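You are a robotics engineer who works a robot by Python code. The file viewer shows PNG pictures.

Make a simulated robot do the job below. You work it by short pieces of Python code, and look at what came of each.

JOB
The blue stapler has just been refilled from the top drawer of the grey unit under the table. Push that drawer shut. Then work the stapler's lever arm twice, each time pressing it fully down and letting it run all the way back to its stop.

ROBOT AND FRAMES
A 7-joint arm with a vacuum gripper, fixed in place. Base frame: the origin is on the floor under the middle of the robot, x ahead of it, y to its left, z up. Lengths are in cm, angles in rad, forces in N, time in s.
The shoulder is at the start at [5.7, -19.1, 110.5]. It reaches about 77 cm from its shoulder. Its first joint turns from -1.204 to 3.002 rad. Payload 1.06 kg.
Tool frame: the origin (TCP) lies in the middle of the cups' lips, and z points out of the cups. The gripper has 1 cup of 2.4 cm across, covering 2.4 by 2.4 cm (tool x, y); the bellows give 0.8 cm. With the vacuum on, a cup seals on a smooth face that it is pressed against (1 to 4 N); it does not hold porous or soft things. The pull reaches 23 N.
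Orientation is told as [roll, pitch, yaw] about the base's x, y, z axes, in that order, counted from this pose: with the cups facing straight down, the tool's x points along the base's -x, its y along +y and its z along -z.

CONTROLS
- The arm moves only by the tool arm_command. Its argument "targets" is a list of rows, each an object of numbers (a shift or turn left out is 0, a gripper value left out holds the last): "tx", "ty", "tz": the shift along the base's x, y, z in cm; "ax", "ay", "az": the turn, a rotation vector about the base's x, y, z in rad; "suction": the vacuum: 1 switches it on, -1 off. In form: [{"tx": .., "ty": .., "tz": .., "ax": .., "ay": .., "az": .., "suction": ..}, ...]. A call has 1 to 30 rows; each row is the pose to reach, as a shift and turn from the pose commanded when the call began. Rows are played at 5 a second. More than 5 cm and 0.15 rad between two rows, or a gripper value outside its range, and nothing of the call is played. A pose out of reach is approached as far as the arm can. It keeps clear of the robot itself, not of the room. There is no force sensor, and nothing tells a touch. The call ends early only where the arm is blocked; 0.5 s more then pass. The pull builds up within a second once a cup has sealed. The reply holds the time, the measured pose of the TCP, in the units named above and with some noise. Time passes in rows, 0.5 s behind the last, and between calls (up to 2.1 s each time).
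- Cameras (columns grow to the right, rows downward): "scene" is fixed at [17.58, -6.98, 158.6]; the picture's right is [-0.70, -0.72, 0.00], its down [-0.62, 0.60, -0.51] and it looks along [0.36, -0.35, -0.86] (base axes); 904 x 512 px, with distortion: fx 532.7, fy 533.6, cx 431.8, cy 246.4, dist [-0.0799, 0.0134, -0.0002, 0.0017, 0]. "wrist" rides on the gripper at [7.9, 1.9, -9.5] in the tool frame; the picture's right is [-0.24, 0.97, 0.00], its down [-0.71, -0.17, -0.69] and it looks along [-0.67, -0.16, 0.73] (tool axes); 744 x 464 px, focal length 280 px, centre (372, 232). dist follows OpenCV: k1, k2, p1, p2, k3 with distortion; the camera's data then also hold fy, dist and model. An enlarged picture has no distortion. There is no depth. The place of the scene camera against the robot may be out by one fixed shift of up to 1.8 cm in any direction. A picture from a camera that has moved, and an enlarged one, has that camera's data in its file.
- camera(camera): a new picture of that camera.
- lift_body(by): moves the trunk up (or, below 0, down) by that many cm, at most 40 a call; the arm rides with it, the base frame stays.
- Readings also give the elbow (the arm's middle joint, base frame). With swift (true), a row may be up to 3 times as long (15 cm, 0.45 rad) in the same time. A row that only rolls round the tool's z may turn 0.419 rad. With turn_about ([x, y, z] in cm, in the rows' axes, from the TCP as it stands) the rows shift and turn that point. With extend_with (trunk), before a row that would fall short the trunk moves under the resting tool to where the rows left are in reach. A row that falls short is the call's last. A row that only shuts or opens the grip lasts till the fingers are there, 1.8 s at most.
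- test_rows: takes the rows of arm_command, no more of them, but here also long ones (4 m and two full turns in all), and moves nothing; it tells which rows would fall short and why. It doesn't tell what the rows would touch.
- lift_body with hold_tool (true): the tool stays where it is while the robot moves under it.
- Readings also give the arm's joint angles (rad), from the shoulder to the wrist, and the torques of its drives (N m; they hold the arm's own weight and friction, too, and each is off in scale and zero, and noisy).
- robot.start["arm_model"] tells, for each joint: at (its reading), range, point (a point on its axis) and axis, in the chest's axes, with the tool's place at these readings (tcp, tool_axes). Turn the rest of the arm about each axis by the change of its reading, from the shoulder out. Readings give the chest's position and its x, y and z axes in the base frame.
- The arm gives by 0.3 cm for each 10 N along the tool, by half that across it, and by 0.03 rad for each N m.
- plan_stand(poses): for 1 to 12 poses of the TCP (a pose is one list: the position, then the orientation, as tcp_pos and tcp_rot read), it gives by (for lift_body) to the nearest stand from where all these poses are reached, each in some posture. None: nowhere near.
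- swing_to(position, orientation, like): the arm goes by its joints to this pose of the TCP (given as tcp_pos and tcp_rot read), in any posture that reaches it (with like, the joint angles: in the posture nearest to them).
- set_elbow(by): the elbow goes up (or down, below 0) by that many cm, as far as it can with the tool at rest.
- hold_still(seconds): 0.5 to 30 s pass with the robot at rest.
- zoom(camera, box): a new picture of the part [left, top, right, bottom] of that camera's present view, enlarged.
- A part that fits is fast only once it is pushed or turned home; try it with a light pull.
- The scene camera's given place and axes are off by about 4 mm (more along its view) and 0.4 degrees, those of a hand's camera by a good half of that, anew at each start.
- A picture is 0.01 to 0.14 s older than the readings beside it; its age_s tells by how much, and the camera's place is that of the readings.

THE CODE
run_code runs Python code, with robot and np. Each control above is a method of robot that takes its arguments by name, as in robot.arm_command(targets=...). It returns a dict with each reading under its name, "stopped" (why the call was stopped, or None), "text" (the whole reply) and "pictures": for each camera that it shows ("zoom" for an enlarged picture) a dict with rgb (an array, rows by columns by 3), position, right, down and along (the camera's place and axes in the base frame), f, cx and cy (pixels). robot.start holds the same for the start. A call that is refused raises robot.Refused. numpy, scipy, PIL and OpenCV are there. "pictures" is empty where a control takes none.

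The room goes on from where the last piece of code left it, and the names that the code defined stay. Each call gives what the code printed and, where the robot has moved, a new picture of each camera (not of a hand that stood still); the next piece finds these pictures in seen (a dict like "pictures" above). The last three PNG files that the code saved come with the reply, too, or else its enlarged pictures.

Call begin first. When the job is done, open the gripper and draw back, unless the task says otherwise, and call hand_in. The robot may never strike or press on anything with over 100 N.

Request:
begin()

```text
The code runs in /workdir/runs/start0.
clock: 0.0
tcp_pos: [21.13, -29.56, 106.87]
tcp_rot: [-0.002, -0.001, 0.001]
joint angles: [1.796, 1.648, -0.744, 2.32, -1.112, 1.995, -2.363]
joint torques: [3.58, 2.12, 4.02, -2.87, 0.52, 0.04, 0.01]
elbow: [5.89, -49.33, 112.53]
trunk travel left (down, up): [-39.8, 9.5]
chest position: [3.9, 0.03, 111.29]
chest axes: [[0.9047, -0.0004, -0.426], [0.0004, 1.0, 0.0], [0.426, -0.0002, 0.9047]]
at 0 s; pictures: scene, wrist
```

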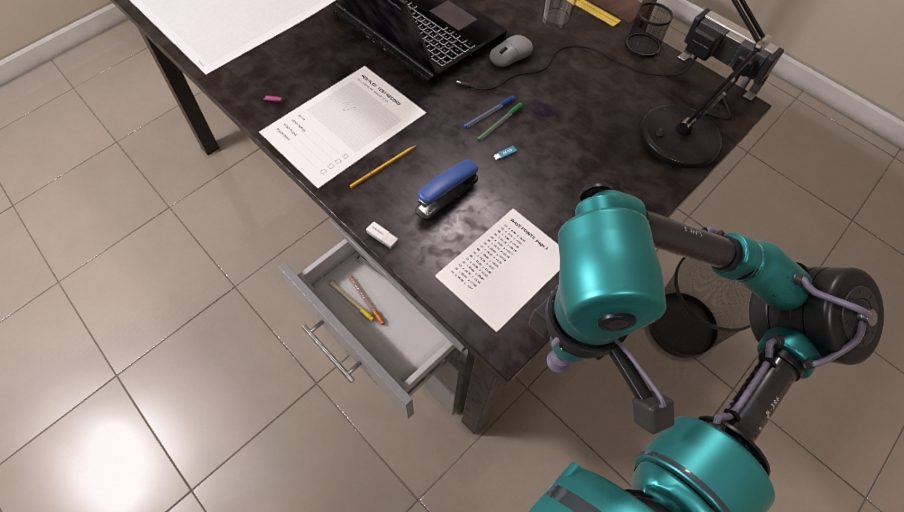

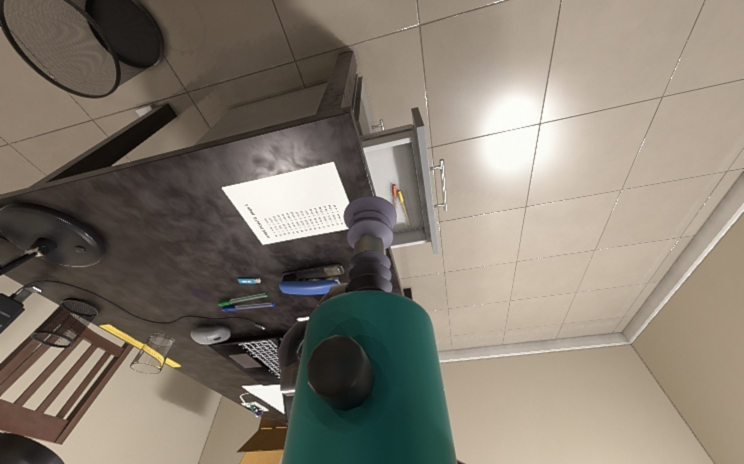

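```python
import json
s=robot.start
for k,v in s.items():
    if k!='pictures': print(k, ':', v)
for c,p in s['pictures'].items():
    print(c,{k:(v if k!='rgb' else v.shape) for k,v in p.items()})
z1=robot.zoom(camera='scene',box=[390,140,510,240])
z2=robot.zoom(camera='scene',box=[260,220,500,440])
print({k:(v if k!='rgb' else v.shape) for k,v in z1['pictures']['zoom'].items()})
```

```text
stopped : None
text : clock: 0.0
tcp_pos: [21.13, -29.56, 106.87]
tcp_rot: [-0.002, -0.001, 0.001]
joint angles: [1.796, 1.648, -0.744, 2.32, -1.112, 1.995, -2.363]
joint torques: [3.58, 2.12, 4.02, -2.87, 0.52, 0.04, 0.01]
elbow: [5.89, -49.33, 112.53]
trunk travel left (down, up): [-39.8, 9.5]
chest position: [3.9, 0.03, 111.29]
chest axes: [[0.9047, -0.0004, -0.426], [0.0004, 1.0, 0.0], [0.426, -0.0002, 0.9047]]
clock : 0.0
tcp_pos : [21.13, -29.56, 106.87]
tcp_rot : [-0.002, -0.001, 0.001]
joint angles : [1.796, 1.648, -0.744, 2.32, -1.112, 1.995, -2.363]
joint torques : [3.58, 2.12, 4.02, -2.87, 0.52, 0.04, 0.01]
elbow : [5.89, -49.33, 112.53]
trunk travel left (down, up) : [-39.8, 9.5]
chest position : [3.9, 0.03, 111.29]
chest axes : [[0.9047, -0.0004, -0.426], [0.0004, 1.0, 0.0], [0.426, -0.0002, 0.9047]]
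arm_model : {'at': [1.79647, 1.64742, -0.74281, 2.31884, -1.11212, 1.99509, -2.363], 'range': [[-1.15192, 2.96706], [-0.40143, 2.56563], [-2.56563, 2.56563], [0.03491, 2.51327], [-2.86234, 2.86234], [-2.00713, 2.00713], [-3.00197, 3.00197]], 'point': [[2.0, -12.44, 0.0], [2.0, -19.14, 0.0], [1.33, -28.16, -0.15], [1.17, -49.36, 1.98], [5.64, -45.86, 9.42], [9.66, -29.51, 19.92], [12.0, -29.51, 14.94]], 'axis': [[0.0, -1.0, 0.0], [0.2238, 0.0, -0.9746], [-0.0745, -0.9971, -0.0171], [-0.8672, 0.0563, 0.4948], [0.4116, 0.6402, 0.6486], [-0.6352, 0.7119, -0.2996], [0.4261, -0.0005, -0.9047]], 'slides': [False, False, False, False, False, False, False], 'tcp': [17.46, -29.52, 3.36], 'tool_axes': [[-0.9047, -0.0001, -0.4261], [0.0001, 1.0, -0.0005], [0.4261, -0.0005, -0.9047]]}
scene {'position': array([ 17.58,  -6.98, 158.6 ]), 'right': array([-0.6964, -0.7176,  0.    ]), 'down': array([-0.6188,  0.6006, -0.5063]), 'along': array([ 0.3634, -0.3526, -0.8623]), 'f': 532.7, 'cx': 431.8, 'cy': 246.4, 'fy': 533.6, 'dist': array([-0.0799,  0.0134, -0.0002,  0.0017,  0.    ]), 'model': 'radial', 'age_s': 0.016, 'rgb': (512, 904, 3)}
wrist {'position': array([ 13.26, -27.84, 116.42]), 'right': array([0.2352, 0.972 , 0.0012]), 'down': array([ 0.7089, -0.1723,  0.684 ]), 'along': array([ 0.6649, -0.16  , -0.7296]), 'f': 279.8, 'cx': 372.0, 'cy': 232.0, 'age_s': 0.048, 'rgb': (464, 744, 3)}
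{'position': array([ 17.58,  -6.98, 158.6 ]), 'right': array([-0.6964, -0.7176,  0.    ]), 'down': array([-0.6188,  0.6006, -0.5063]), 'along': array([ 0.3634, -0.3526, -0.8623]), 'f': 2726.7, 'cx': 358.4, 'cy': 545.7, 'age_s': 0.016, 'rgb': (513, 904, 3)}
at 0 s; pictures: 002_zoom.png, 003_zoom.png
```

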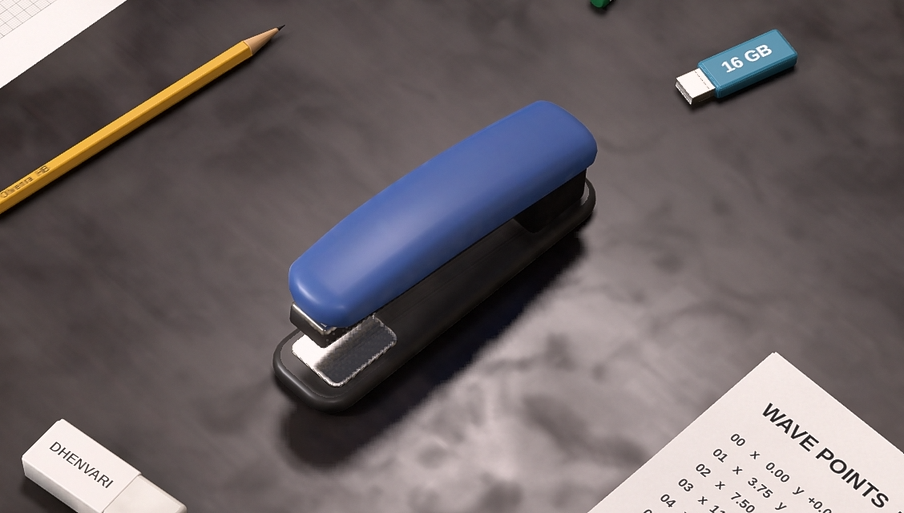

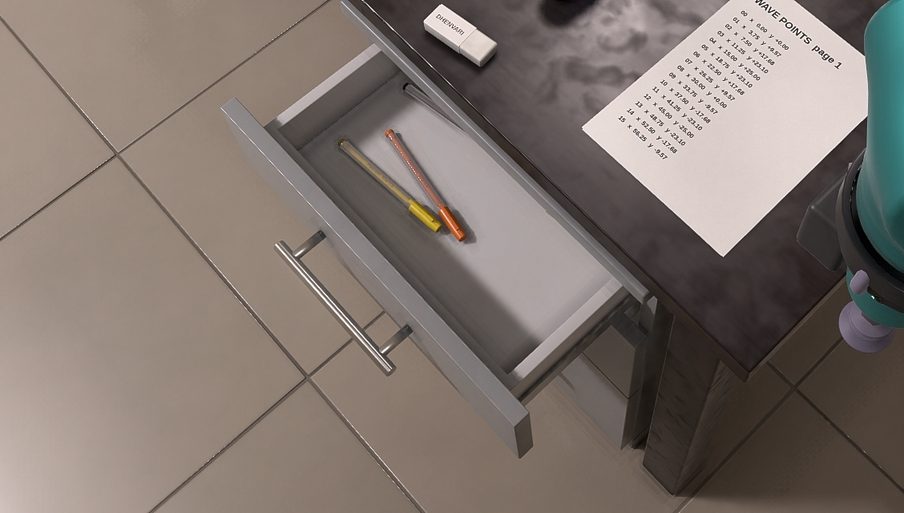

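```python
import cv2
from PIL import Image
from scipy.spatial.transform import Rotation as R
np.set_printoptions(precision=2,suppress=True)
def ray(p,u,v):
    if 'dist' in p:
        K=np.array([[p['f'],0,p['cx']],[0,p.get('fy',p['f']),p['cy']],[0,0,1]])
        x,y=cv2.undistortPoints(np.array([[[u,v]]],float),K,np.array(p['dist']))[0,0]
    else:
        x=(u-p['cx'])/p['f']; y=(v-p['cy'])/p['f']
    d=p['right']*x+p['down']*y+p['along']
    return np.array(p['position'],float), d/np.linalg.norm(d)
def proj(p,X):
    d=np.array(X,float)-p['position']
    x=d@p['right']/(d@p['along']); y=d@p['down']/(d@p['along'])
    if 'dist' in p:
        k1,k2,p1,p2,k3=p['dist']; r2=x*x+y*y
        f=1+k1*r2+k2*r2*r2+k3*r2**3
        x,y=x*f+2*p1*x*y+p2*(r2+2*x*x), y*f+p1*(r2+2*y*y)+2*p2*x*y
    return np.array([p['cx']+p['f']*x,p['cy']+p.get('fy',p['f'])*y])
def onz(p,u,v,z):
    o,d=ray(p,u,v); return o+d*(z-o[2])/d[2]
def onplane(p,u,v,ax,val):
    o,d=ray(p,u,v); return o+d*(val-o[ax])/d[ax]
def tri(*obs):
    A=np.zeros((3,3));b=np.zeros(3);rs=[]
    for p,u,v in obs:
        o,d=ray(p,u,v);M=np.eye(3)-np.outer(d,d);A+=M;b+=M@o;rs.append((o,M))
    X=np.linalg.solve(A,b)
    return X,np.array([np.linalg.norm(M@(X-o)) for o,M in rs])
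def zm(cam,box):
    return robot.zoom(camera=cam,box=box)['pictures']['zoom']
S0=s['pictures']['scene'];W0=s['pictures']['wrist']
Z1=z1['pictures']['zoom'];Z2=z2['pictures']['zoom']
Z3=zm('wrist',[300,90,480,270])
Z4=zm('wrist',[210,215,370,325])
```

```text
at 0 s; pictures: 004_zoom.png, 005_zoom.png
```

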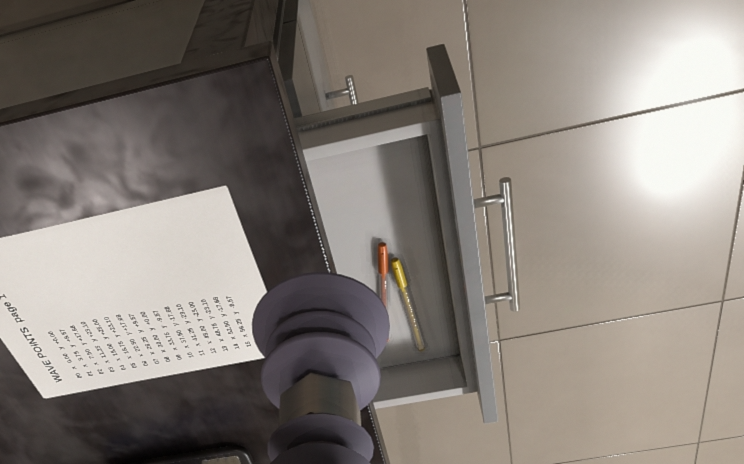

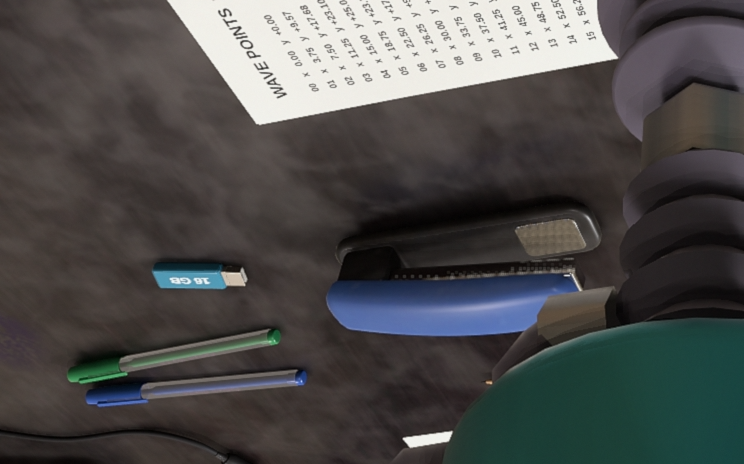

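```python
print('paper far', tri((Z1,775,352),(Z4,258,124)))
print('paper near', tri((Z2,724,256),(Z3,227,186)))
print('table corner', tri((Z2,748,373),(Z3,269,57)))
print('usb', tri((Z1,684,92),(Z4,245,276)))
print('front near top outer', tri((Z2,514,427),(Z3,460,93)))
print('front near top inner', tri((Z2,528,413),(Z3,442,96)))
print('front near bottom outer', tri((Z2,519,458),(Z3,443,44)))
print('front far top outer', tri((Z2,221,107),(Z3,496,420)))
print('front far top inner', tri((Z2,236,98),(Z3,484,422)))
print('handle near', tri((Z2,391,372),(Z3,506,180)))
print('handle far', tri((Z2,279,245),(Z3,515,309)))
print('anvil', tri((Z1,345,352),(Z4,550,238)))
print('stapler nose', tri((Z1,310,322),(Z4,578,280)))
for uv in [(204,73),(260,133),(318,188),(364,66),(426,112),(437,276),(497,331),(513,209),(508,377),(770,103),(345,228)]:
    print(uv,onz(S0,*uv,75))
```

```text
paper far (array([ 47.14, -57.6 ,  77.15]), array([0.76, 0.76]))
paper near (array([ 33.67, -38.34,  75.31]), array([0.91, 0.91]))
table corner (array([ 27.29, -33.93,  72.75]), array([0.99, 0.99]))
usb (array([ 57.55, -64.05,  77.27]), array([0.71, 0.71]))
front near top outer (array([ 40.03, -21.76,  54.63]), array([0.99, 0.99]))
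front near top inner (array([ 40.  , -23.35,  54.64]), array([0.91, 0.91]))
front near bottom outer (array([ 40.25, -21.81,  42.14]), array([0.97, 0.97]))
front far top outer (array([ 80.84, -22.02,  56.53]), array([0.97, 0.97]))
front far top inner (array([ 80.3 , -23.52,  57.05]), array([0.94, 0.94]))
handle near (array([ 52.26, -17.79,  49.88]), array([0.96, 0.96]))
handle far (array([ 68.45, -17.97,  51.06]), array([1.02, 1.02]))
anvil (array([ 58.26, -46.75,  77.07]), array([1.01, 1.01]))
stapler nose (array([ 58.68, -45.28,  79.8 ]), array([0.84, 0.84]))
(204, 73) [123.04 -35.63  75.  ]
(260, 133) [ 97.97 -34.42  75.  ]
(318, 188) [ 77.81 -34.39  75.  ]
(364, 66) [ 98.19 -63.42  75.  ]
(426, 112) [ 77.68 -63.54  75.  ]
(437, 276) [ 47.84 -37.61  75.  ]
(497, 331) [ 33.5  -37.58  75.  ]
(513, 209) [ 47.97 -57.97  75.  ]
(508, 377) [ 26.97 -33.06  75.  ]
(770, 103) [  26.64 -121.85   75.  ]
(345, 228) [ 66.92 -32.32  75.  ]
at 0 s; pictures: none, as the robot has not moved
```

```python
R0=np.diag([-1.,1,-1])
def rot(rpy): return R.from_euler('xyz',rpy).as_matrix()@R0
def rpy(M): return R.from_matrix(M@R0.T).as_euler('xyz')
cmd={'p':np.array(s['tcp_pos'],float),'R':rot(s['tcp_rot'])}
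last=s
def rows_to(p,M=None,step=3.0,astep=0.12,minn=1):
    p=np.array(p,float); M=cmd['R'] if M is None else M
    d=p-cmd['p']; rv=R.from_matrix(M@cmd['R'].T).as_rotvec()
    n=int(max(minn,np.ceil(np.linalg.norm(d)/step),np.ceil(np.linalg.norm(rv)/astep)))
    return [dict(tx=float(d[0]*k/n),ty=float(d[1]*k/n),tz=float(d[2]*k/n),ax=float(rv[0]*k/n),ay=float(rv[1]*k/n),az=float(rv[2]*k/n)) for k in range(1,n+1)],p,M
def show(r):
    print('t',r['clock'],'tcp',r['tcp_pos'],'rot',r['tcp_rot'],'q',r['joint angles'],'tau',r['joint torques'],'elbow',r['elbow'],'stopped',r['stopped'])
def sync(r):
    global last
    last=r
    cmd['p']=np.array(r['tcp_pos'],float);cmd['R']=rot(r['tcp_rot'])
def go(p,M=None,step=3.0,astep=0.12,verbose=True,**kw):
    global last
    rows,p,M=rows_to(p,M,step,astep)
    assert len(rows)<=30,len(rows)
    r=robot.arm_command(targets=rows,**kw)
    last=r
    if r['stopped'] or np.linalg.norm(np.array(r['tcp_pos'])-p)>1.5:
        print('!!',r['text']); sync(r)
    else:
        cmd['p']=p;cmd['R']=M
    if verbose: show(r)
    return r
def test(p,M=None):
    rows,p,M=rows_to(p,M,5,0.15)
    print(robot.test_rows(targets=rows[-1:])['text'])
print(proj(Z2,s['tcp_pos']))
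test([45,-35,100],rot([0,0,0]))
r=go([42,-35,102],rot([0,0,0]))
print(r['text'])
W1=r['pictures'].get('wrist');S1=r['pictures'].get('scene')
```

```text
[885.42 297.25]
every row is in reach
t 2.0 tcp [41.98, -34.92, 101.88] rot [0.002, 0.005, -0.001] q [1.799, 1.199, -0.979, 1.58, -1.646, 1.972, -2.798] tau [10.78, 2.24, 6.2, 0.9, 0.45, -0.04, 0.05] elbow [18.92, -46.43, 109.71] stopped None
clock: 2.0
tcp_pos: [41.98, -34.92, 101.88]
tcp_rot: [0.002, 0.005, -0.001]
joint angles: [1.799, 1.199, -0.979, 1.58, -1.646, 1.972, -2.798]
joint torques: [10.78, 2.24, 6.2, 0.9, 0.45, -0.04, 0.05]
elbow: [18.92, -46.43, 109.71]
joints allow a turn about the tool's z of: [5.76, -0.175]
trunk travel left (down, up): [-39.8, 9.5]
chest position: [3.78, -0.14, 111.69]
chest axes: [[0.9073, 0.0, -0.4206], [0.0, 1.0, 0.0001], [0.4206, -0.0001, 0.9073]]
at 2 s; pictures: scene, wrist
```

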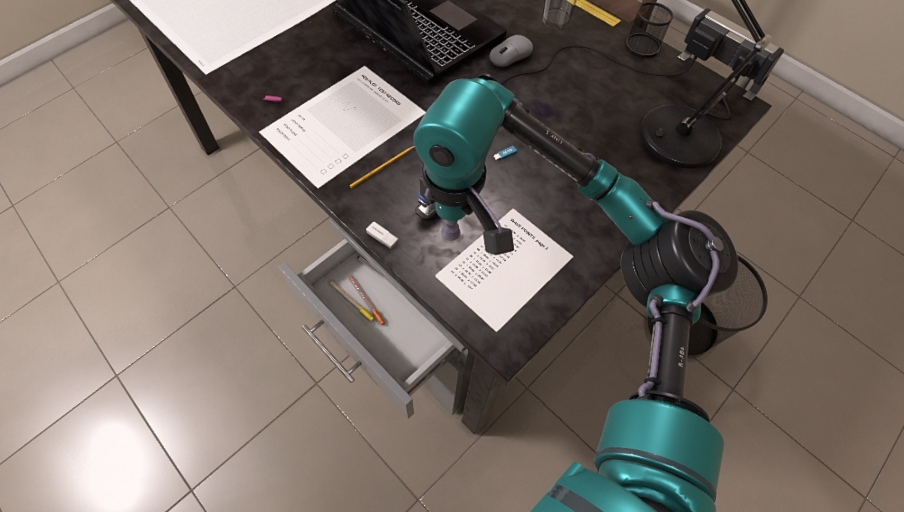

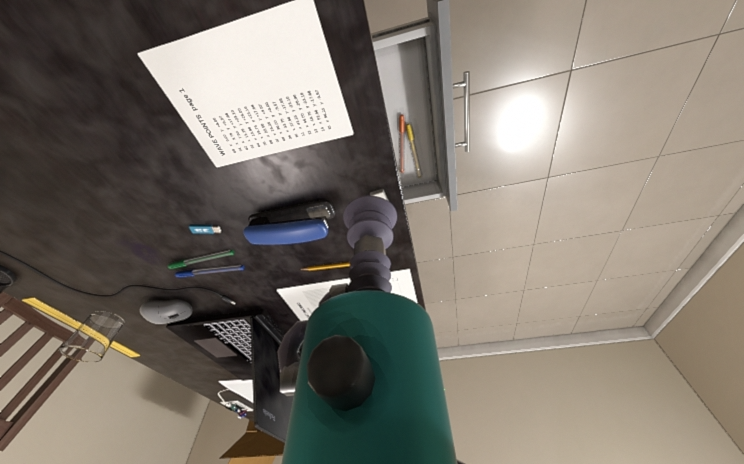

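```python
Z5=zm('wrist',[180,165,350,275])
Z6=zm('wrist',[330,0,520,220])
Z7=zm('wrist',[120,0,380,180])
```

```text
at 2 s; pictures: 009_zoom.png, 010_zoom.png, 011_zoom.png
```

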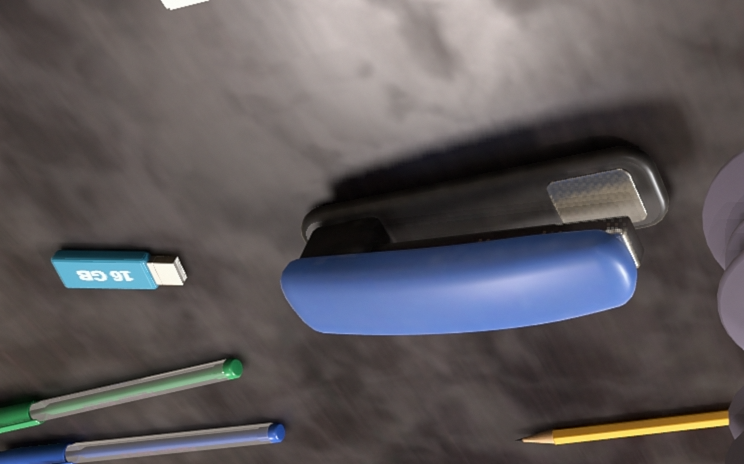

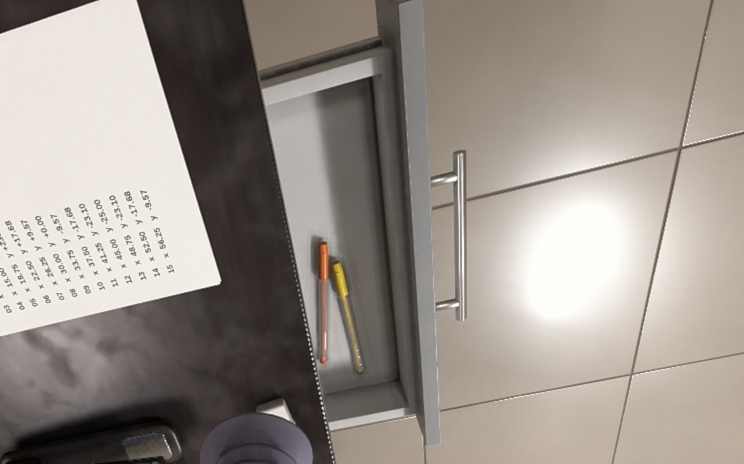

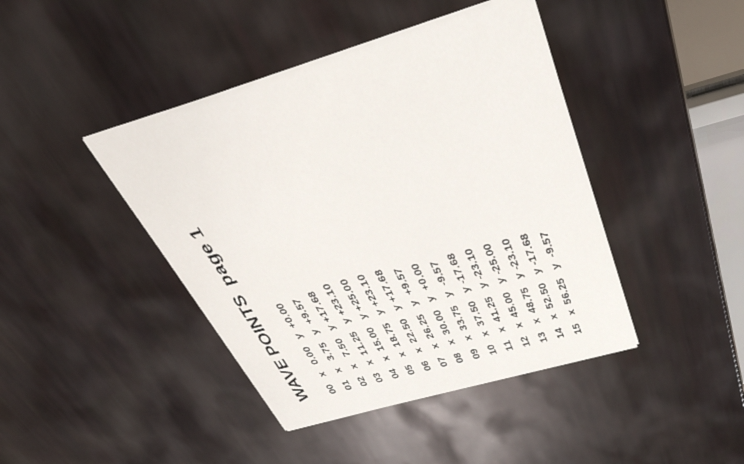

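```python
test([42,0,98],rot([0,0,0]))
r=go([42,0,98],rot([0,0,0]))
print(r['text'])
W2=r['pictures'].get('wrist');S2=r['pictures'].get('scene')
```

```text
every row is in reach
t 4.9 tcp [41.95, -0.05, 98.05] rot [-0.003, 0.0, -0.002] q [2.018, 0.34, -1.382, 1.546, -1.571, 1.763, -1.934] tau [14.94, 0.34, 6.65, 0.13, 0.51, -0.07, -0.03] elbow [34.92, -26.65, 111.02] stopped None
clock: 4.9
tcp_pos: [41.95, -0.05, 98.05]
tcp_rot: [-0.003, 0.0, -0.002]
joint angles: [2.018, 0.34, -1.382, 1.546, -1.571, 1.763, -1.934]
joint torques: [14.94, 0.34, 6.65, 0.13, 0.51, -0.07, -0.03]
elbow: [34.92, -26.65, 111.02]
joints allow a turn about the tool's z of: [4.887, -1.047]
trunk travel left (down, up): [-39.8, 9.5]
chest position: [3.96, -0.0, 111.29]
chest axes: [[0.904, 0.0001, -0.4274], [0.0, 1.0, 0.0003], [0.4274, -0.0002, 0.904]]
at 5 s; pictures: scene, wrist
```

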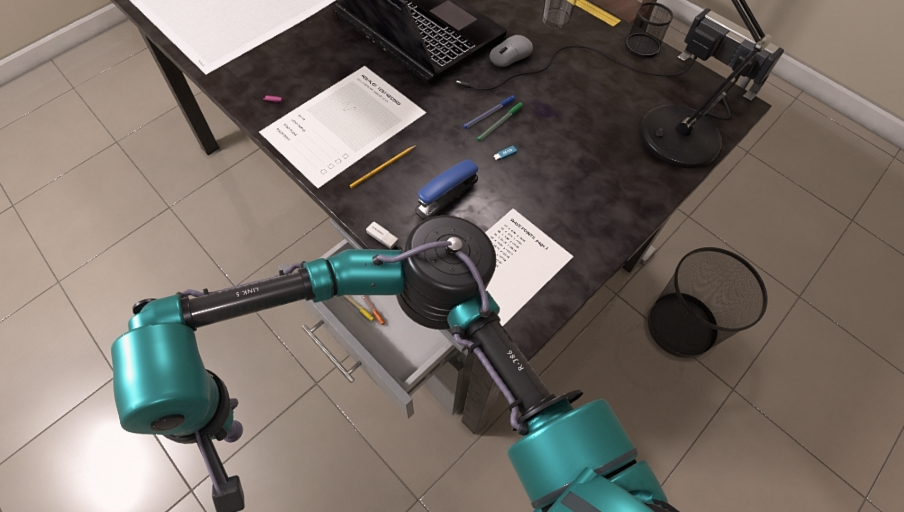

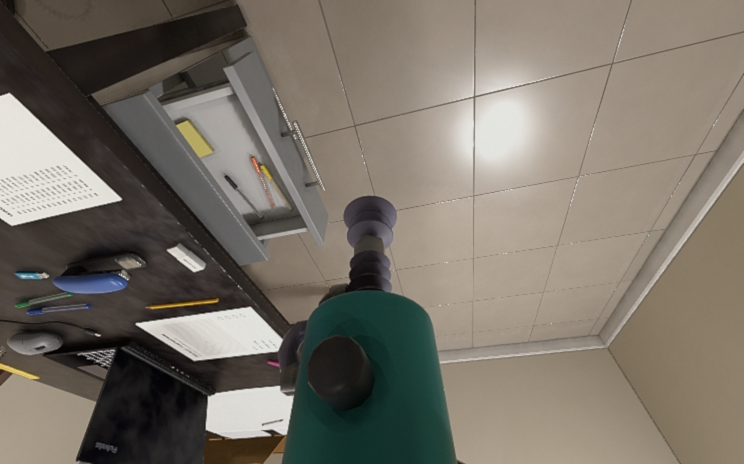

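```python
Z8=zm('wrist',[90,20,350,170])
Z9=zm('wrist',[160,140,360,280])
Z10=zm('wrist',[0,180,200,320])
```

```text
at 5 s; pictures: 015_zoom.png, 016_zoom.png, 017_zoom.png
```

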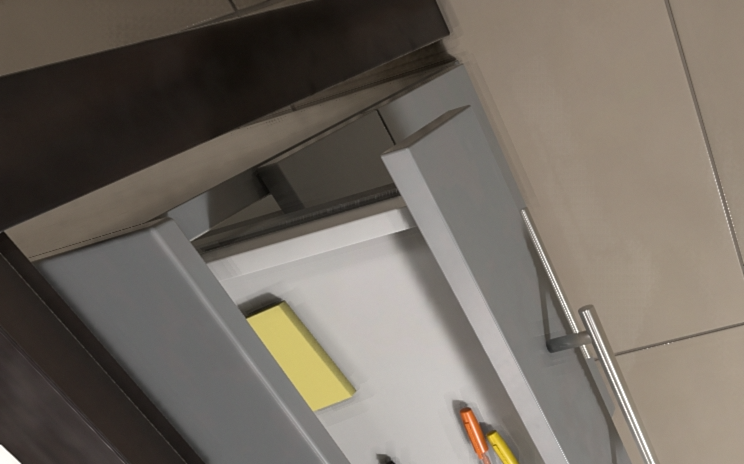

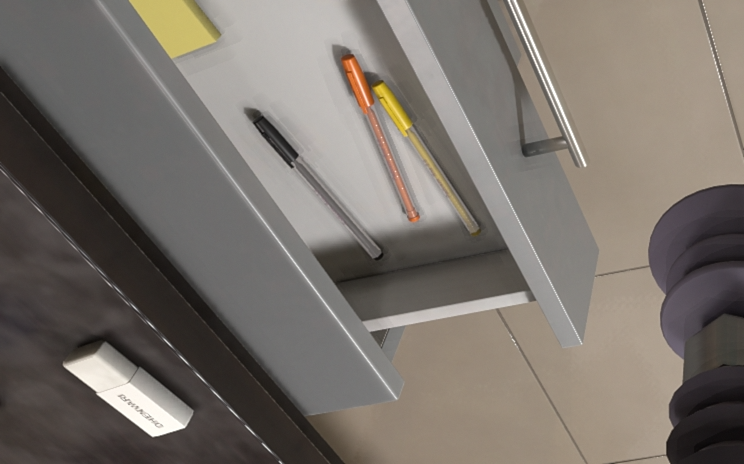

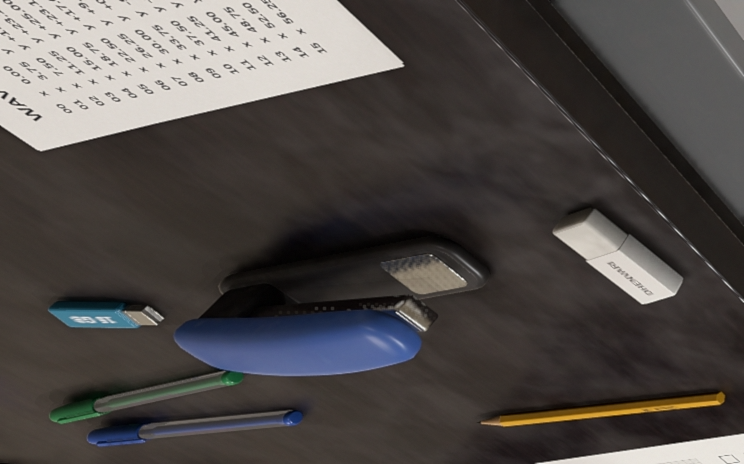

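```python
P={}
P['paperTL']=([(Z4,258,124),(Z7,286,431),(Z10,41,151)],(Z1,775,352))
P['paperBL']=([(Z7,639,346),(Z10,404,66)],(Z2,582,128))
P['fnto']=([(Z3,460,93),(Z8,409,147)],(Z2,514,427))
P['fnti']=([(Z3,442,96),(Z8,382,155)],(Z2,528,413))
P['fnbo']=([(Z3,443,44),(Z8,469,105)],(Z2,519,458))
P['ffto']=([(Z3,496,420),(Z6,440,443),(Z9,582,345)],(Z2,221,107))
P['ffti']=([(Z3,484,422),(Z6,426,445),(Z9,562,348)],(Z2,236,98))
P['hn']=([(Z3,506,180),(Z6,460,153),(Z8,586,309)],(Z2,391,372))
P['hf']=([(Z3,515,309),(Z6,461,318),(Z9,582,164)],(Z2,279,245))
P['anvil']=([(Z4,550,238),(Z5,597,199),(Z10,424,274)],(Z1,345,352))
P['pencil']=([(Z5,518,440),(Z10,478,423)],(Z1,284,26))
P['usb']=([(Z4,245,276),(Z5,184,270),(Z10,160,316)],(Z1,684,92))
A=np.zeros((3,3));b=np.zeros(3)
for k,(w,sc) in P.items():
    X,e=tri(*w); o,d=ray(*sc);M=np.eye(3)-np.outer(d,d);A+=M;b+=M@(X-o)
    print(k,X,e,M@(X-o))
sh=np.linalg.solve(A,b);print('shift',sh)
```

```text
paperTL [ 49.38 -60.39  74.65] [0.07 0.09 0.06] [ 0.81 -1.41  1.16]
paperBL [ 49.28 -39.22  74.75] [0.03 0.03] [ 0.8  -1.41  0.81]
fnto [ 39.87 -22.56  56.47] [0.11 0.11] [ 0.85 -1.72  0.41]
fnti [ 39.77 -24.11  56.67] [0.02 0.02] [ 0.75 -1.69  0.41]
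fnbo [ 39.83 -22.65  45.21] [0.04 0.04] [ 0.81 -1.85  0.38]
ffto [ 81.6  -22.68  56.68] [0.2  0.16 0.17] [ 0.93 -1.45  0.78]
ffti [ 81.42 -24.24  56.82] [0.12 0.09 0.16] [ 1.01 -1.42  0.83]
hn [ 52.32 -18.62  51.07] [0.03 0.04 0.01] [ 0.96 -1.64  0.45]
hf [ 69.   -18.72  51.28] [0.07 0.09 0.06] [ 1.   -1.57  0.62]
anvil [ 60.39 -48.52  75.56] [0.12 0.15 0.08] [ 0.92 -1.59  1.21]
pencil [ 73.62 -57.55  75.27] [0.08 0.08] [ 0.8  -1.17  1.21]
usb [ 60.42 -67.09  74.86] [0.11 0.17 0.15] [ 0.93 -1.26  1.33]
shift [ 0.82 -1.51  1.03]
at 5 s; pictures: none, as the robot has not moved
```

```python
def fix(p):
    q=dict(p);q['position']=np.array(p['position'])+sh;return q
S0f,Z1f,Z2f=fix(S0),fix(Z1),fix(Z2)
print('top near',tri((Z8,165,219),(Z2f,651,297)))
print('top far',tri((Z9,398,398),(Z2f,342,3)))
print('lower handle near',tri((Z8,525,210),(Z3,350,78)))
print('table corner',tri((Z2f,748,373),(Z3,269,57)), onz(Z2f,748,373,74.7))
for uv in [(508,377),(770,103),(345,228),(204,100)]: print(uv,onz(S0f,*uv,74.7))
print('leg',onz(Z2f,674,495,0),onz(Z2f,645,463,0))
am=s['arm_model']
def fk(q,cp,cA):
    # cp chest pos, cA rows= axes
    Rm=np.eye(3);t=np.zeros(3);pts=[]
    for i in range(7):
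        p=np.array(am['point'][i]);a=np.array(am['axis'][i]);a=a/np.linalg.norm(a)
        pts.append(Rm@p+t)
        Ri=R.from_rotvec(a*(q[i]-am['at'][i])).as_matrix()
        t=Rm@(p-Ri@p)+t; Rm=Rm@Ri
    tcp=Rm@np.array(am['tcp'])+t; T=Rm@np.array(am['tool_axes']).T
    C=np.array(cA).T
    return C@tcp+cp, C@T, np.array(pts)@C.T+cp
p_,T_,pts=fk(last['joint angles'],np.array(last['chest position']),last['chest axes'])
print(p_,T_,pts,sep='\n')
def Mpush(tilt=0,yaw=0,roll=0):
    z=np.array([0,-np.cos(tilt),-np.sin(tilt)]); x=np.array([0,-np.sin(tilt),np.cos(tilt)]); y=np.cross(z,x)
    M=np.array([x,y,z]).T
    return R.from_rotvec([0,0,yaw]).as_matrix()@M@R.from_rotvec([0,0,roll]).as_matrix()
for tilt in [0,0.3,0.6]:
  for roll in [0,-1.57,1.57]:
    M=Mpush(tilt,0,roll); e=rpy(M)
    print(tilt,roll,e,robot.plan_stand(poses=[[46,y,52]+list(map(float,e)) for y in (-16,-26,-37)])['text'])
```

```text
top near (array([ 39.78, -38.69,  56.56]), array([0.07, 0.07]))
top far (array([ 81.35, -37.66,  59.4 ]), array([0.16, 0.16]))
lower handle near (array([ 52.65, -33.72,  15.  ]), array([0.04, 0.04]))
table corner (array([ 27.6 , -34.63,  73.6 ]), array([0.01, 0.01])) [ 27.48 -34.28  74.7 ]
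(508, 377) [ 27.94 -34.98  74.7 ]
(770, 103) [  27.6  -125.19   74.7 ]
(345, 228) [ 68.53 -34.24  74.7 ]
(204, 100) [117.66 -32.89  74.7 ]
leg [ 31.63 -38.76   0.  ] [ 36.88 -38.95   0.  ]
[42.02  0.07 98.11]
[[-1.  0.  0.]
 [ 0.  1. -0.]
 [-0. -0. -1.]]
[[  5.77 -12.44 110.43]
 [  5.77 -19.14 110.43]
 [ 14.3  -22.15 110.48]
 [ 35.14 -26.53 111.13]
 [ 40.94 -19.39 112.83]
 [ 42.01   0.1  116.42]
 [ 42.01   0.09 110.92]]
solution.py:74: UserWarning: Gimbal lock detected. Setting third angle to zero since it is not possible to uniquely determine all angles.
0 0 [-1.57  1.57  0.  ] by: -30.0
0 -1.57 [1.57 0.   3.14] by: -30.0
0 1.57 [-1.57  0.    0.  ] by: -30.0
0.3 0 [-0.    1.27  1.57] by: -30.0
0.3 -1.57 [1.27 0.   3.14] by: -30.0
0.3 1.57 [-1.27  0.    0.  ] by: -30.0
0.6 0 [0.   0.97 1.57] by: -30.0
0.6 -1.57 [0.97 0.   3.14] by: -30.0
0.6 1.57 [-0.97  0.    0.  ] by: -30.0
at 5 s; pictures: scene, wrist
```

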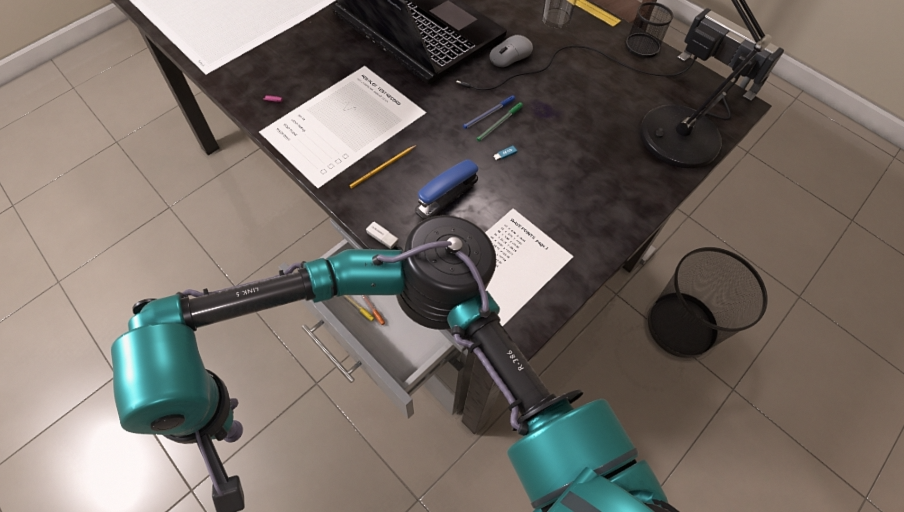

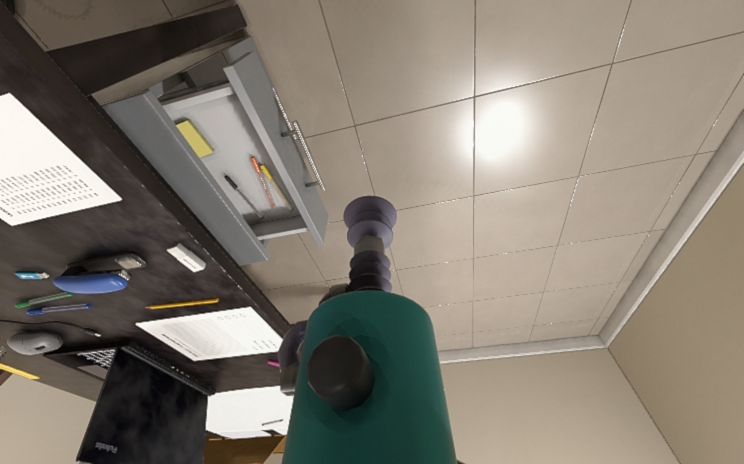

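```python
import warnings; warnings.filterwarnings('ignore')
from scipy.optimize import least_squares
lo=np.array(am['range'])[:,0];hi=np.array(am['range'])[:,1]
def ik(p,M,cp,cA,q0,q2=None,w=1.0):
    def f(q):
        a,T,pts=fk(q,cp,cA)
        e=[a-p,20*R.from_matrix(T@M.T).as_rotvec()]
        if q2 is not None: e.append([w*(q[1]-q2)])
        return np.concatenate(e)
    r=least_squares(f,np.clip(q0,lo+0.021,hi-0.021),bounds=(lo+0.02,hi-0.02),max_nfev=60)
    a,T,pts=fk(r.x,cp,cA)
    return r.x,np.linalg.norm(r.fun[:6]),pts
cp=np.array(last['chest position'])+[0,0,-30];cA=last['chest axes']
rng=np.random.default_rng(0)
for tilt in [0.0,0.35]:
  M=Mpush(tilt)
  for y in [-17,-38]:
    sols=[]
    for q2 in [0,0.25]:
      for t in range(8):
        q,e,pts=ik(np.array([46,y,52]),M,cp,cA,rng.uniform(lo,hi),q2)
        if e<0.1 and not any(np.abs(q-x).max()<0.1 for x in sols):
            sols.append(q);print(tilt,y,q,'elbow',pts[3],'wrist',pts[5])
```

```text
0.0 -17 [ 0.84 -0.26 -0.37  1.32  1.4   1.99  1.34] elbow [ 19.4  -10.43  54.82] wrist [45.98  1.3  52.01]
0.0 -17 [ 0.89 -0.28 -0.31  0.82 -1.57 -1.99 -1.31] elbow [20.6  -9.97 55.66] wrist [45.98  1.3  52.  ]
0.0 -38 [ 0.76  0.    0.02  1.11 -1.58 -1.55 -1.44] elbow [ 18.   -19.19  52.72] wrist [ 45.99 -19.69  52.  ]
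0.0 -38 [0.72 0.   0.02 1.59 1.57 1.55 1.27] elbow [ 16.8  -19.18  52.22] wrist [ 46.   -19.69  52.01]
0.0 -38 [ 0.76  0.25 -0.25  1.59  1.82  1.82  1.31] elbow [ 17.51 -25.89  53.33] wrist [ 46.   -19.69  52.01]
0.0 -38 [ 1.95  0.34 -2.55  1.15 -2.16  1.92  2.57] elbow [ 34.5  -27.81  76.33] wrist [ 46.   -19.69  52.01]
0.0 -38 [ 0.8   0.25 -0.41  1.13 -1.16 -1.82 -1.39] elbow [ 18.59 -25.47  53.72] wrist [ 45.99 -19.69  52.  ]
0.35 -17 [ 0.82 -0.27 -0.29  1.56  1.64  1.99  1.25] elbow [ 18.98 -10.3   54.64] wrist [45.99  0.18 58.28]
0.35 -17 [ 2.05  0.   -2.46  1.56  1.58 -1.91 -0.05] elbow [ 35.99 -17.32  79.4 ] wrist [45.99  0.19 58.28]
0.35 -17 [ 0.86 -0.28 -0.36  1.09 -1.28 -1.99 -1.42] elbow [20.01 -9.95 55.32] wrist [45.98  0.18 58.27]
0.35 -38 [ 2.13  0.46 -2.55  1.33 -2.    1.68  2.56] elbow [ 33.62 -31.03  81.27] wrist [ 46.02 -20.79  58.27]
0.35 -38 [ 2.15 -0.34  2.55  1.37 -0.82  0.82  2.43] elbow [ 34.82 -10.72  82.08] wrist [ 46.01 -20.82  58.28]
0.35 -38 [ 2.07  0.59 -2.55  1.75  1.07 -1.82 -0.22] elbow [ 31.84 -34.54  79.67] wrist [ 46.02 -20.79  58.27]
0.35 -38 [ 0.74 -0.    0.11  1.77  1.9   1.63  1.06] elbow [ 17.44 -19.45  52.48] wrist [ 46.   -20.81  58.29]
0.35 -38 [ 0.78  0.   -0.01  1.33 -1.22 -1.61 -1.66] elbow [ 18.52 -19.09  52.95] wrist [ 46.   -20.8   58.28]
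0.35 -38 [ 0.77  0.25 -0.11  1.74  2.13  1.87  1.18] elbow [ 17.8  -26.27  53.55] wrist [ 46.   -20.81  58.29]
at 5 s; pictures: none, as the robot has not moved
```

```python
cp=np.array(last['chest position']);cA=last['chest axes']
for tilt,yaw in [(0.2,0.2),(0.3,0.3),(0.35,0.45)]:
  for y in [-12,-16,-22,-30,-38]:
    M=Mpush(tilt,yaw)
    q,e,pts=ik(np.array([47,y,82]),M,cp,cA,np.array([0.8,0,0,1.5,1.6,1.7,1.25]),0.0,w=1)
    print(tilt,yaw,y,q,round(e,2),'elbow',pts[3],'wrist',pts[5])
```

```text
0.2 0.2 -12 [ 0.84 -0.24 -0.53  1.46  1.65  1.99  1.28] 0.01 elbow [ 19.17 -10.65  84.62] wrist [43.42  5.57 85.65]
0.2 0.2 -16 [ 0.82 -0.11 -0.53  1.57  1.73  1.99  1.25] 0.01 elbow [ 18.98 -14.25  83.61] wrist [43.43  1.58 85.65]
0.2 0.2 -22 [ 0.76 -0.   -0.44  1.69  1.8   1.91  1.2 ] 0.0 elbow [ 17.72 -17.9   82.62] wrist [43.43 -4.42 85.65]
0.2 0.2 -30 [ 0.66 -0.   -0.17  1.79  1.8   1.64  1.13] 0.0 elbow [ 15.2  -18.64  81.65] wrist [ 43.43 -12.42  85.65]
0.2 0.2 -38 [ 0.64 -0.    0.09  1.81  1.86  1.39  1.07] 0.0 elbow [ 14.58 -19.39  81.45] wrist [ 43.43 -20.42  85.65]
0.3 0.3 -12 [ 0.82 -0.16 -0.58  1.6   1.81  1.99  1.23] 0.01 elbow [ 18.83 -12.91  83.81] wrist [41.82  4.7  87.42]
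0.3 0.3 -16 [ 0.8  -0.04 -0.57  1.7   1.9   1.99  1.2 ] 0.0 elbow [ 18.66 -16.5   83.14] wrist [41.83  0.7  87.42]
0.3 0.3 -22 [ 0.7  -0.   -0.39  1.82  1.89  1.82  1.13] 0.0 elbow [ 16.16 -18.04  81.99] wrist [41.83 -5.3  87.42]
0.3 0.3 -30 [ 0.62 -0.   -0.12  1.91  1.94  1.57  1.04] 0.0 elbow [ 13.87 -18.79  81.24] wrist [ 41.83 -13.3   87.42]
0.3 0.3 -38 [ 0.6  -0.    0.15  1.91  2.04  1.34  0.94] 0.0 elbow [ 13.43 -19.56  81.12] wrist [ 41.83 -21.3   87.42]
0.35 0.45 -12 [ 0.82 -0.03 -0.67  1.74  2.    1.99  1.19] 0.0 elbow [ 18.87 -16.47  83.25] wrist [39.52  3.48 88.29]
0.35 0.45 -16 [ 0.73 -0.   -0.55  1.84  1.98  1.87  1.13] 0.0 elbow [ 16.71 -17.63  82.22] wrist [39.52 -0.52 88.29]
0.35 0.45 -22 [ 0.62 -0.   -0.33  1.94  1.98  1.68  1.03] 0.0 elbow [ 13.76 -18.19  81.22] wrist [39.52 -6.52 88.29]
0.35 0.45 -30 [ 0.55 -0.   -0.05  2.01  2.08  1.44  0.92] 0.0 elbow [ 11.74 -18.97  80.73] wrist [ 39.52 -14.52  88.29]
0.35 0.45 -38 [ 0.54 -0.    0.22  2.    2.23  1.22  0.79] 0.0 elbow [ 11.58 -19.76  80.71] wrist [ 39.52 -22.52  88.29]
at 5 s; pictures: none, as the robot has not moved
```

```python
M=Mpush(0.3,0.35)
q,e,pts=ik(np.array([47,-14,88]),M,cp,cA,np.array([0.8,0,0,1.5,1.6,1.7,1.25]),0.0,w=1)
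print(q,e,pts)
q0=np.array(last['joint angles'])
for a in np.linspace(0,1,9):
    p_,T_,pts=fk(q0+(q-q0)*a,cp,cA);print(p_,pts[3],pts[5])
```

```text
[ 0.82 -0.11 -0.57  1.84  1.79  1.99  0.99] 0.006211704324277197 [[  5.77 -12.44 110.43]
 [  5.77 -19.14 110.43]
 [  9.12 -18.14 102.09]
 [ 19.13 -14.29  83.68]
 [ 26.4   -9.26  86.76]
 [ 41.     2.42  93.42]
 [ 42.8   -2.52  91.79]]
[42.02  0.07 98.11] [ 35.14 -26.53 111.13] [ 42.01   0.1  116.42]
[ 32.17   3.53 100.87] [ 35.3  -24.94 106.99] [ 41.23   0.78 116.54]
[ 26.05   3.25 107.33] [ 34.79 -23.35 102.82] [ 41.92   0.53 116.04]
[ 25.25  -0.33 114.21] [ 33.6  -21.78  98.76] [ 43.56  -0.07 114.18]
[ 29.39  -5.85 118.14] [ 31.76 -20.23  94.91] [ 45.25  -0.49 110.74]
[ 36.34 -11.47 116.89] [ 29.33 -18.71  91.39] [ 46.13  -0.37 106.12]
[ 43.16 -15.38 110.16] [ 26.35 -17.21  88.29] [ 45.67   0.35 101.14]
[ 47.18 -16.34  99.57] [ 22.92 -15.73  85.69] [43.82  1.43 96.68]
[ 47. -14.  88.] [ 19.13 -14.29  83.68] [41.    2.42 93.42]
at 5 s; pictures: none, as the robot has not moved
```

```python
r=robot.swing_to(position=[47,-14,88],orientation=[float(x) for x in rpy(M)],like=[float(x) for x in q])
print(r['text']); sync(r)
```

```text
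clock: 9.6
tcp_pos: [47.08, -14.11, 88.01]
tcp_rot: [0.005, 1.269, 1.931]
joint angles: [2.255, -0.152, -2.534, 1.367, -1.726, 1.77, 2.611]
joint torques: [15.62, 1.0, 2.91, -3.01, -0.03, 0.56, -0.05]
elbow: [34.8, -13.13, 116.07]
trunk travel left (down, up): [-39.8, 9.5]
chest position: [3.8, -0.04, 111.74]
chest axes: [[0.9082, 0.0, -0.4186], [0.0, 1.0, -0.0001], [0.4186, 0.0, 0.9082]]
at 10 s; pictures: scene, wrist
```

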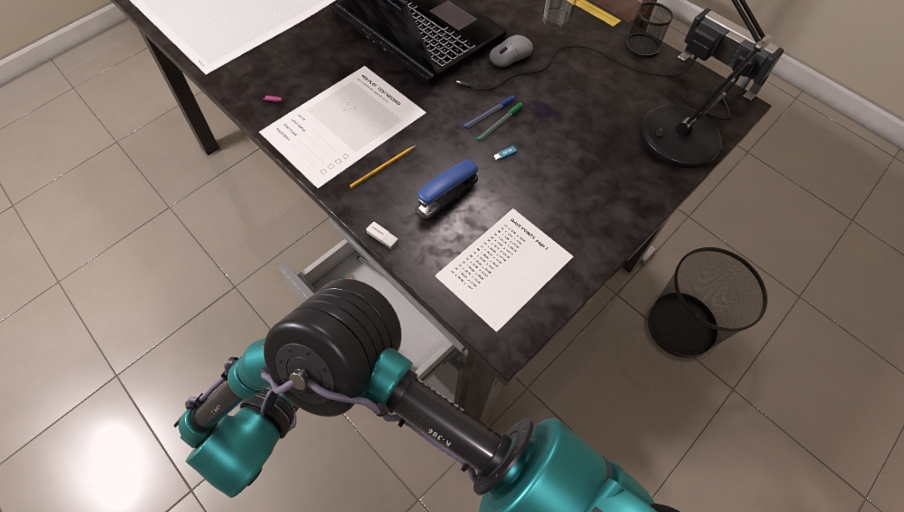

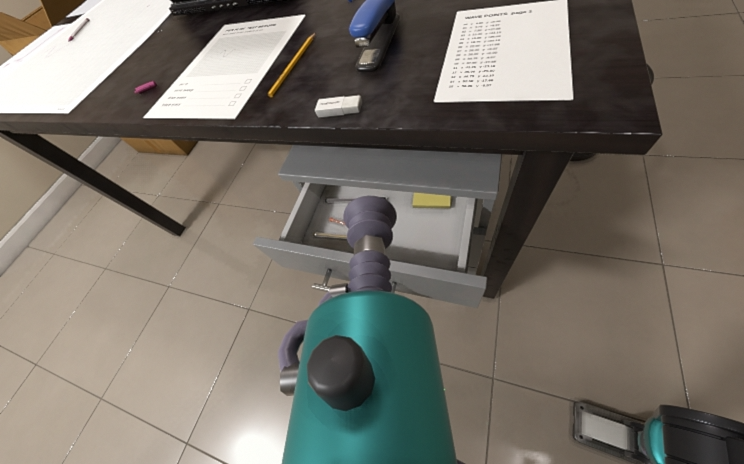

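```python
W3=r['pictures']['wrist']
Z11=zm('wrist',[310,0,440,80])
Z12=zm('wrist',[544,340,744,464])
Z13=zm('wrist',[240,130,540,320])
print(onz(W3,575,420,0),onz(W3,640,430,0),onz(W3,740,430,0))
```

```text
Traceback (most recent call last):
  File "code14", line 2, in <module>
    W3=r['pictures']['wrist']
       ~~~~~~~~~~~~~^^^^^^^^^
KeyError: 'wrist'
at 10 s; pictures: none, as the robot has not moved
```

```python
W3=seen['wrist']
Z11=zm('wrist',[310,0,440,80])
Z12=zm('wrist',[544,340,744,464])
Z13=zm('wrist',[240,130,540,320])
print(onz(W3,575,420,0),onz(W3,640,430,0),onz(W3,740,430,0))
print(ray(W3,575,420),ray(W3,740,430))
```

```text
[  9.68 -10.26   0.  ] [ -4.3 -12.4   0. ] [-23.98 -18.6    0.  ]
(array([42.87, -8.36, 98.31]), array([-0.32, -0.02, -0.95])) (array([42.87, -8.36, 98.31]), array([-0.56, -0.09, -0.82]))
at 10 s; pictures: 030_zoom.png, 031_zoom.png, 032_zoom.png
```

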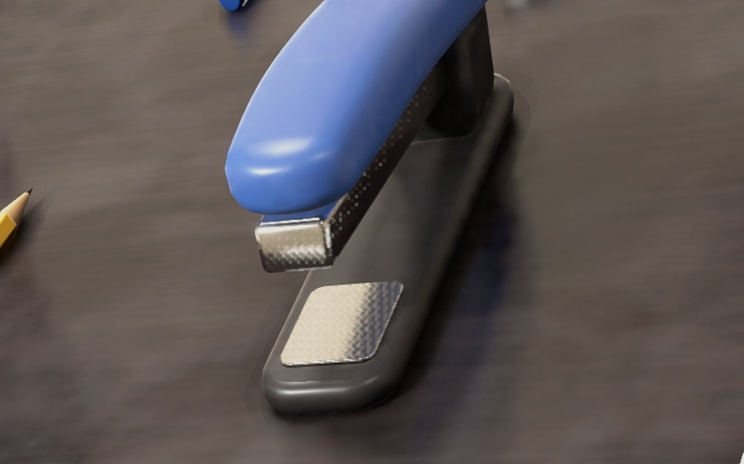

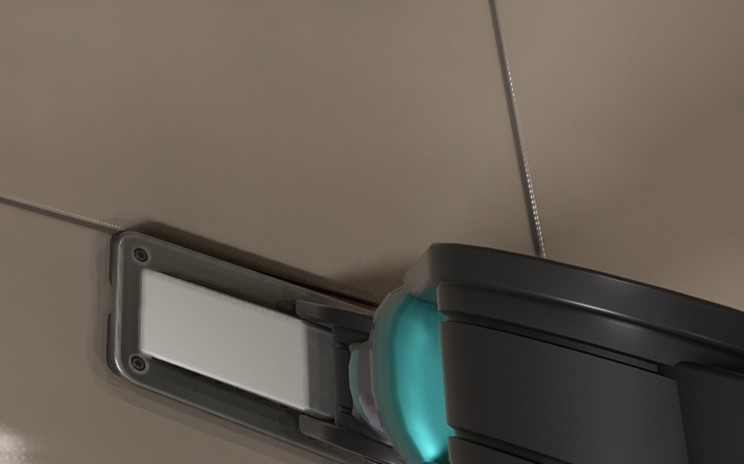

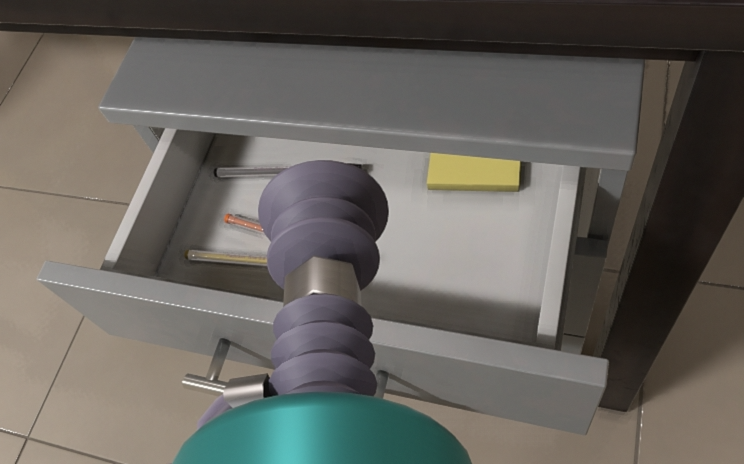

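```python
print('top near',tri((Z13,634,155),(Z8,165,219)),tri((Z13,634,155),(Z2f,651,297)))
print('top far',tri((Z13,100,107),(Z9,398,398),(Z2f,342,3)))
print('fnto',tri((Z13,606,386),(Z8,409,147),(Z3,460,93)))
print('ffto',tri((Z13,38,279),(Z9,582,345),(Z6,440,443)))
cp=np.array(last['chest position']);cA=last['chest axes']
for tilt,yaw,p in [(0.3,0.45,[47,-18,86]),(0.3,0.45,[49,-22,86]),(0.3,0.6,[49,-18,86])]:
    M=Mpush(tilt,yaw)
    for q2 in [0,0.1,0.2]:
        q,e,pts=ik(np.array(p),M,cp,cA,np.array([0.8,0,0,1.5,1.6,1.7,1.25]),q2,w=1)
        print(tilt,yaw,p,q,round(e,2),'elbow',pts[3],'wrist',pts[5])
```

```text
top near (array([ 39.45, -37.39,  58.57]), array([0.27, 0.27])) (array([ 39.43, -38.19,  58.06]), array([0.13, 0.13]))
top far (array([ 81.56, -37.78,  59.  ]), array([0.2 , 0.26, 0.13]))
fnto (array([ 39.66, -22.44,  56.81]), array([0.26, 0.14, 0.25]))
ffto (array([ 81.45, -22.51,  56.72]), array([0.32, 0.27, 0.06]))
0.3 0.45 [47, -18, 86] [ 0.71 -0.   -0.5   1.94  1.91  1.84  1.  ] 0.0 elbow [ 16.34 -17.81  82.6 ] wrist [39.39 -2.26 91.42]
0.3 0.45 [47, -18, 86] [ 0.78  0.1  -0.59  1.93  2.01  1.96  1.06] 0.0 elbow [ 18.21 -20.59  83.39] wrist [39.39 -2.26 91.42]
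0.3 0.45 [47, -18, 86] [ 0.8   0.13 -0.62  1.93  2.04  1.99  1.07] 0.0 elbow [ 18.72 -21.29  83.67] wrist [39.39 -2.26 91.42]
0.3 0.45 [49, -22, 86] [ 0.7  -0.   -0.35  1.93  1.96  1.7   0.97] 0.0 elbow [ 16.3  -18.2   82.57] wrist [41.39 -6.26 91.42]
0.3 0.45 [49, -22, 86] [ 0.75  0.1  -0.43  1.92  2.04  1.81  1.02] 0.0 elbow [ 17.64 -20.98  83.16] wrist [41.39 -6.26 91.42]
0.3 0.45 [49, -22, 86] [ 0.82  0.2  -0.53  1.91  2.14  1.92  1.09] 0.0 elbow [ 19.25 -23.73  84.23] wrist [41.39 -6.26 91.42]
0.3 0.6 [49, -18, 86] [ 0.68 -0.   -0.43  1.97  2.    1.66  0.95] 0.0 elbow [ 15.48 -17.96  82.28] wrist [39.12 -3.57 91.42]
0.3 0.6 [49, -18, 86] [ 0.74  0.1  -0.52  1.96  2.09  1.77  1.01] 0.0 elbow [ 17.18 -20.75  82.95] wrist [39.12 -3.57 91.42]
0.3 0.6 [49, -18, 86] [ 0.82  0.2  -0.63  1.95  2.19  1.89  1.08] 0.0 elbow [ 19.21 -23.51  84.18] wrist [39.12 -3.57 91.42]
at 10 s; pictures: none, as the robot has not moved
```

```python
M=Mpush(0.3,0.5)
q,e,pts=ik(np.array([50,-18,88]),M,cp,cA,np.array([0.8,0,0,1.5,1.6,1.7,1.25]),0.1,w=1)
print(q,e)
q0=np.array(last['joint angles'])
for a in np.linspace(0,1,9):
    p_,T_,pts=fk(q0+(q-q0)*a,cp,cA);print(p_,pts[3],pts[5])
```

```text
[ 0.87  0.1  -0.57  1.89  2.08  1.91  1.02] 1.7847454414226237e-14
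[ 47.1  -14.    88.03] [ 34.83 -12.99 116.01] [41.04  2.41 93.44]
[31.52 -5.27 83.28] [ 35.35 -13.4  111.36] [35.12  8.87 94.33]
[19.69  3.05 89.73] [ 35.17 -13.95 106.78] [32.74 12.77 98.11]
[ 16.77   7.34 102.24] [ 34.32 -14.65 102.34] [ 33.9   13.78 101.75]
[ 23.07   6.06 113.14] [ 32.82 -15.52  98.09] [ 37.06  12.42 103.19]
[ 34.38   0.23 116.64] [ 30.68 -16.57  94.09] [ 40.28   9.58 102.05]
[ 44.86  -7.43 111.38] [ 27.9  -17.79  90.43] [42.25  6.01 99.22]
[ 50.37 -14.05 100.27] [ 24.5  -19.16  87.21] [42.61  1.98 96.03]
[ 50. -18.  88.] [ 20.49 -20.65  84.55] [41.61 -2.66 93.42]
at 10 s; pictures: none, as the robot has not moved
```

```python
try:
    r=robot.swing_to(position=[50,-18,88],orientation=[float(x) for x in rpy(M)],like=[float(x) for x in q])
    print(r['text']); sync(r)
except robot.Refused as ex: print('refused',ex)
```

```text
clock: 14.6
tcp_pos: [50.04, -18.01, 88.11]
tcp_rot: [0.004, 1.27, 2.072]
joint angles: [2.18, 0.192, -2.459, 1.895, 1.049, -1.932, -0.267]
joint torques: [14.38, -0.09, 4.18, -1.51, -0.48, -0.65, 0.01]
elbow: [35.56, -23.16, 113.28]
trunk travel left (down, up): [-39.8, 9.5]
chest position: [3.9, 0.04, 111.36]
chest axes: [[0.9046, 0.0, -0.4262], [0.0, 1.0, 0.0], [0.4262, 0.0, 0.9046]]
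at 15 s; pictures: scene, wrist
```

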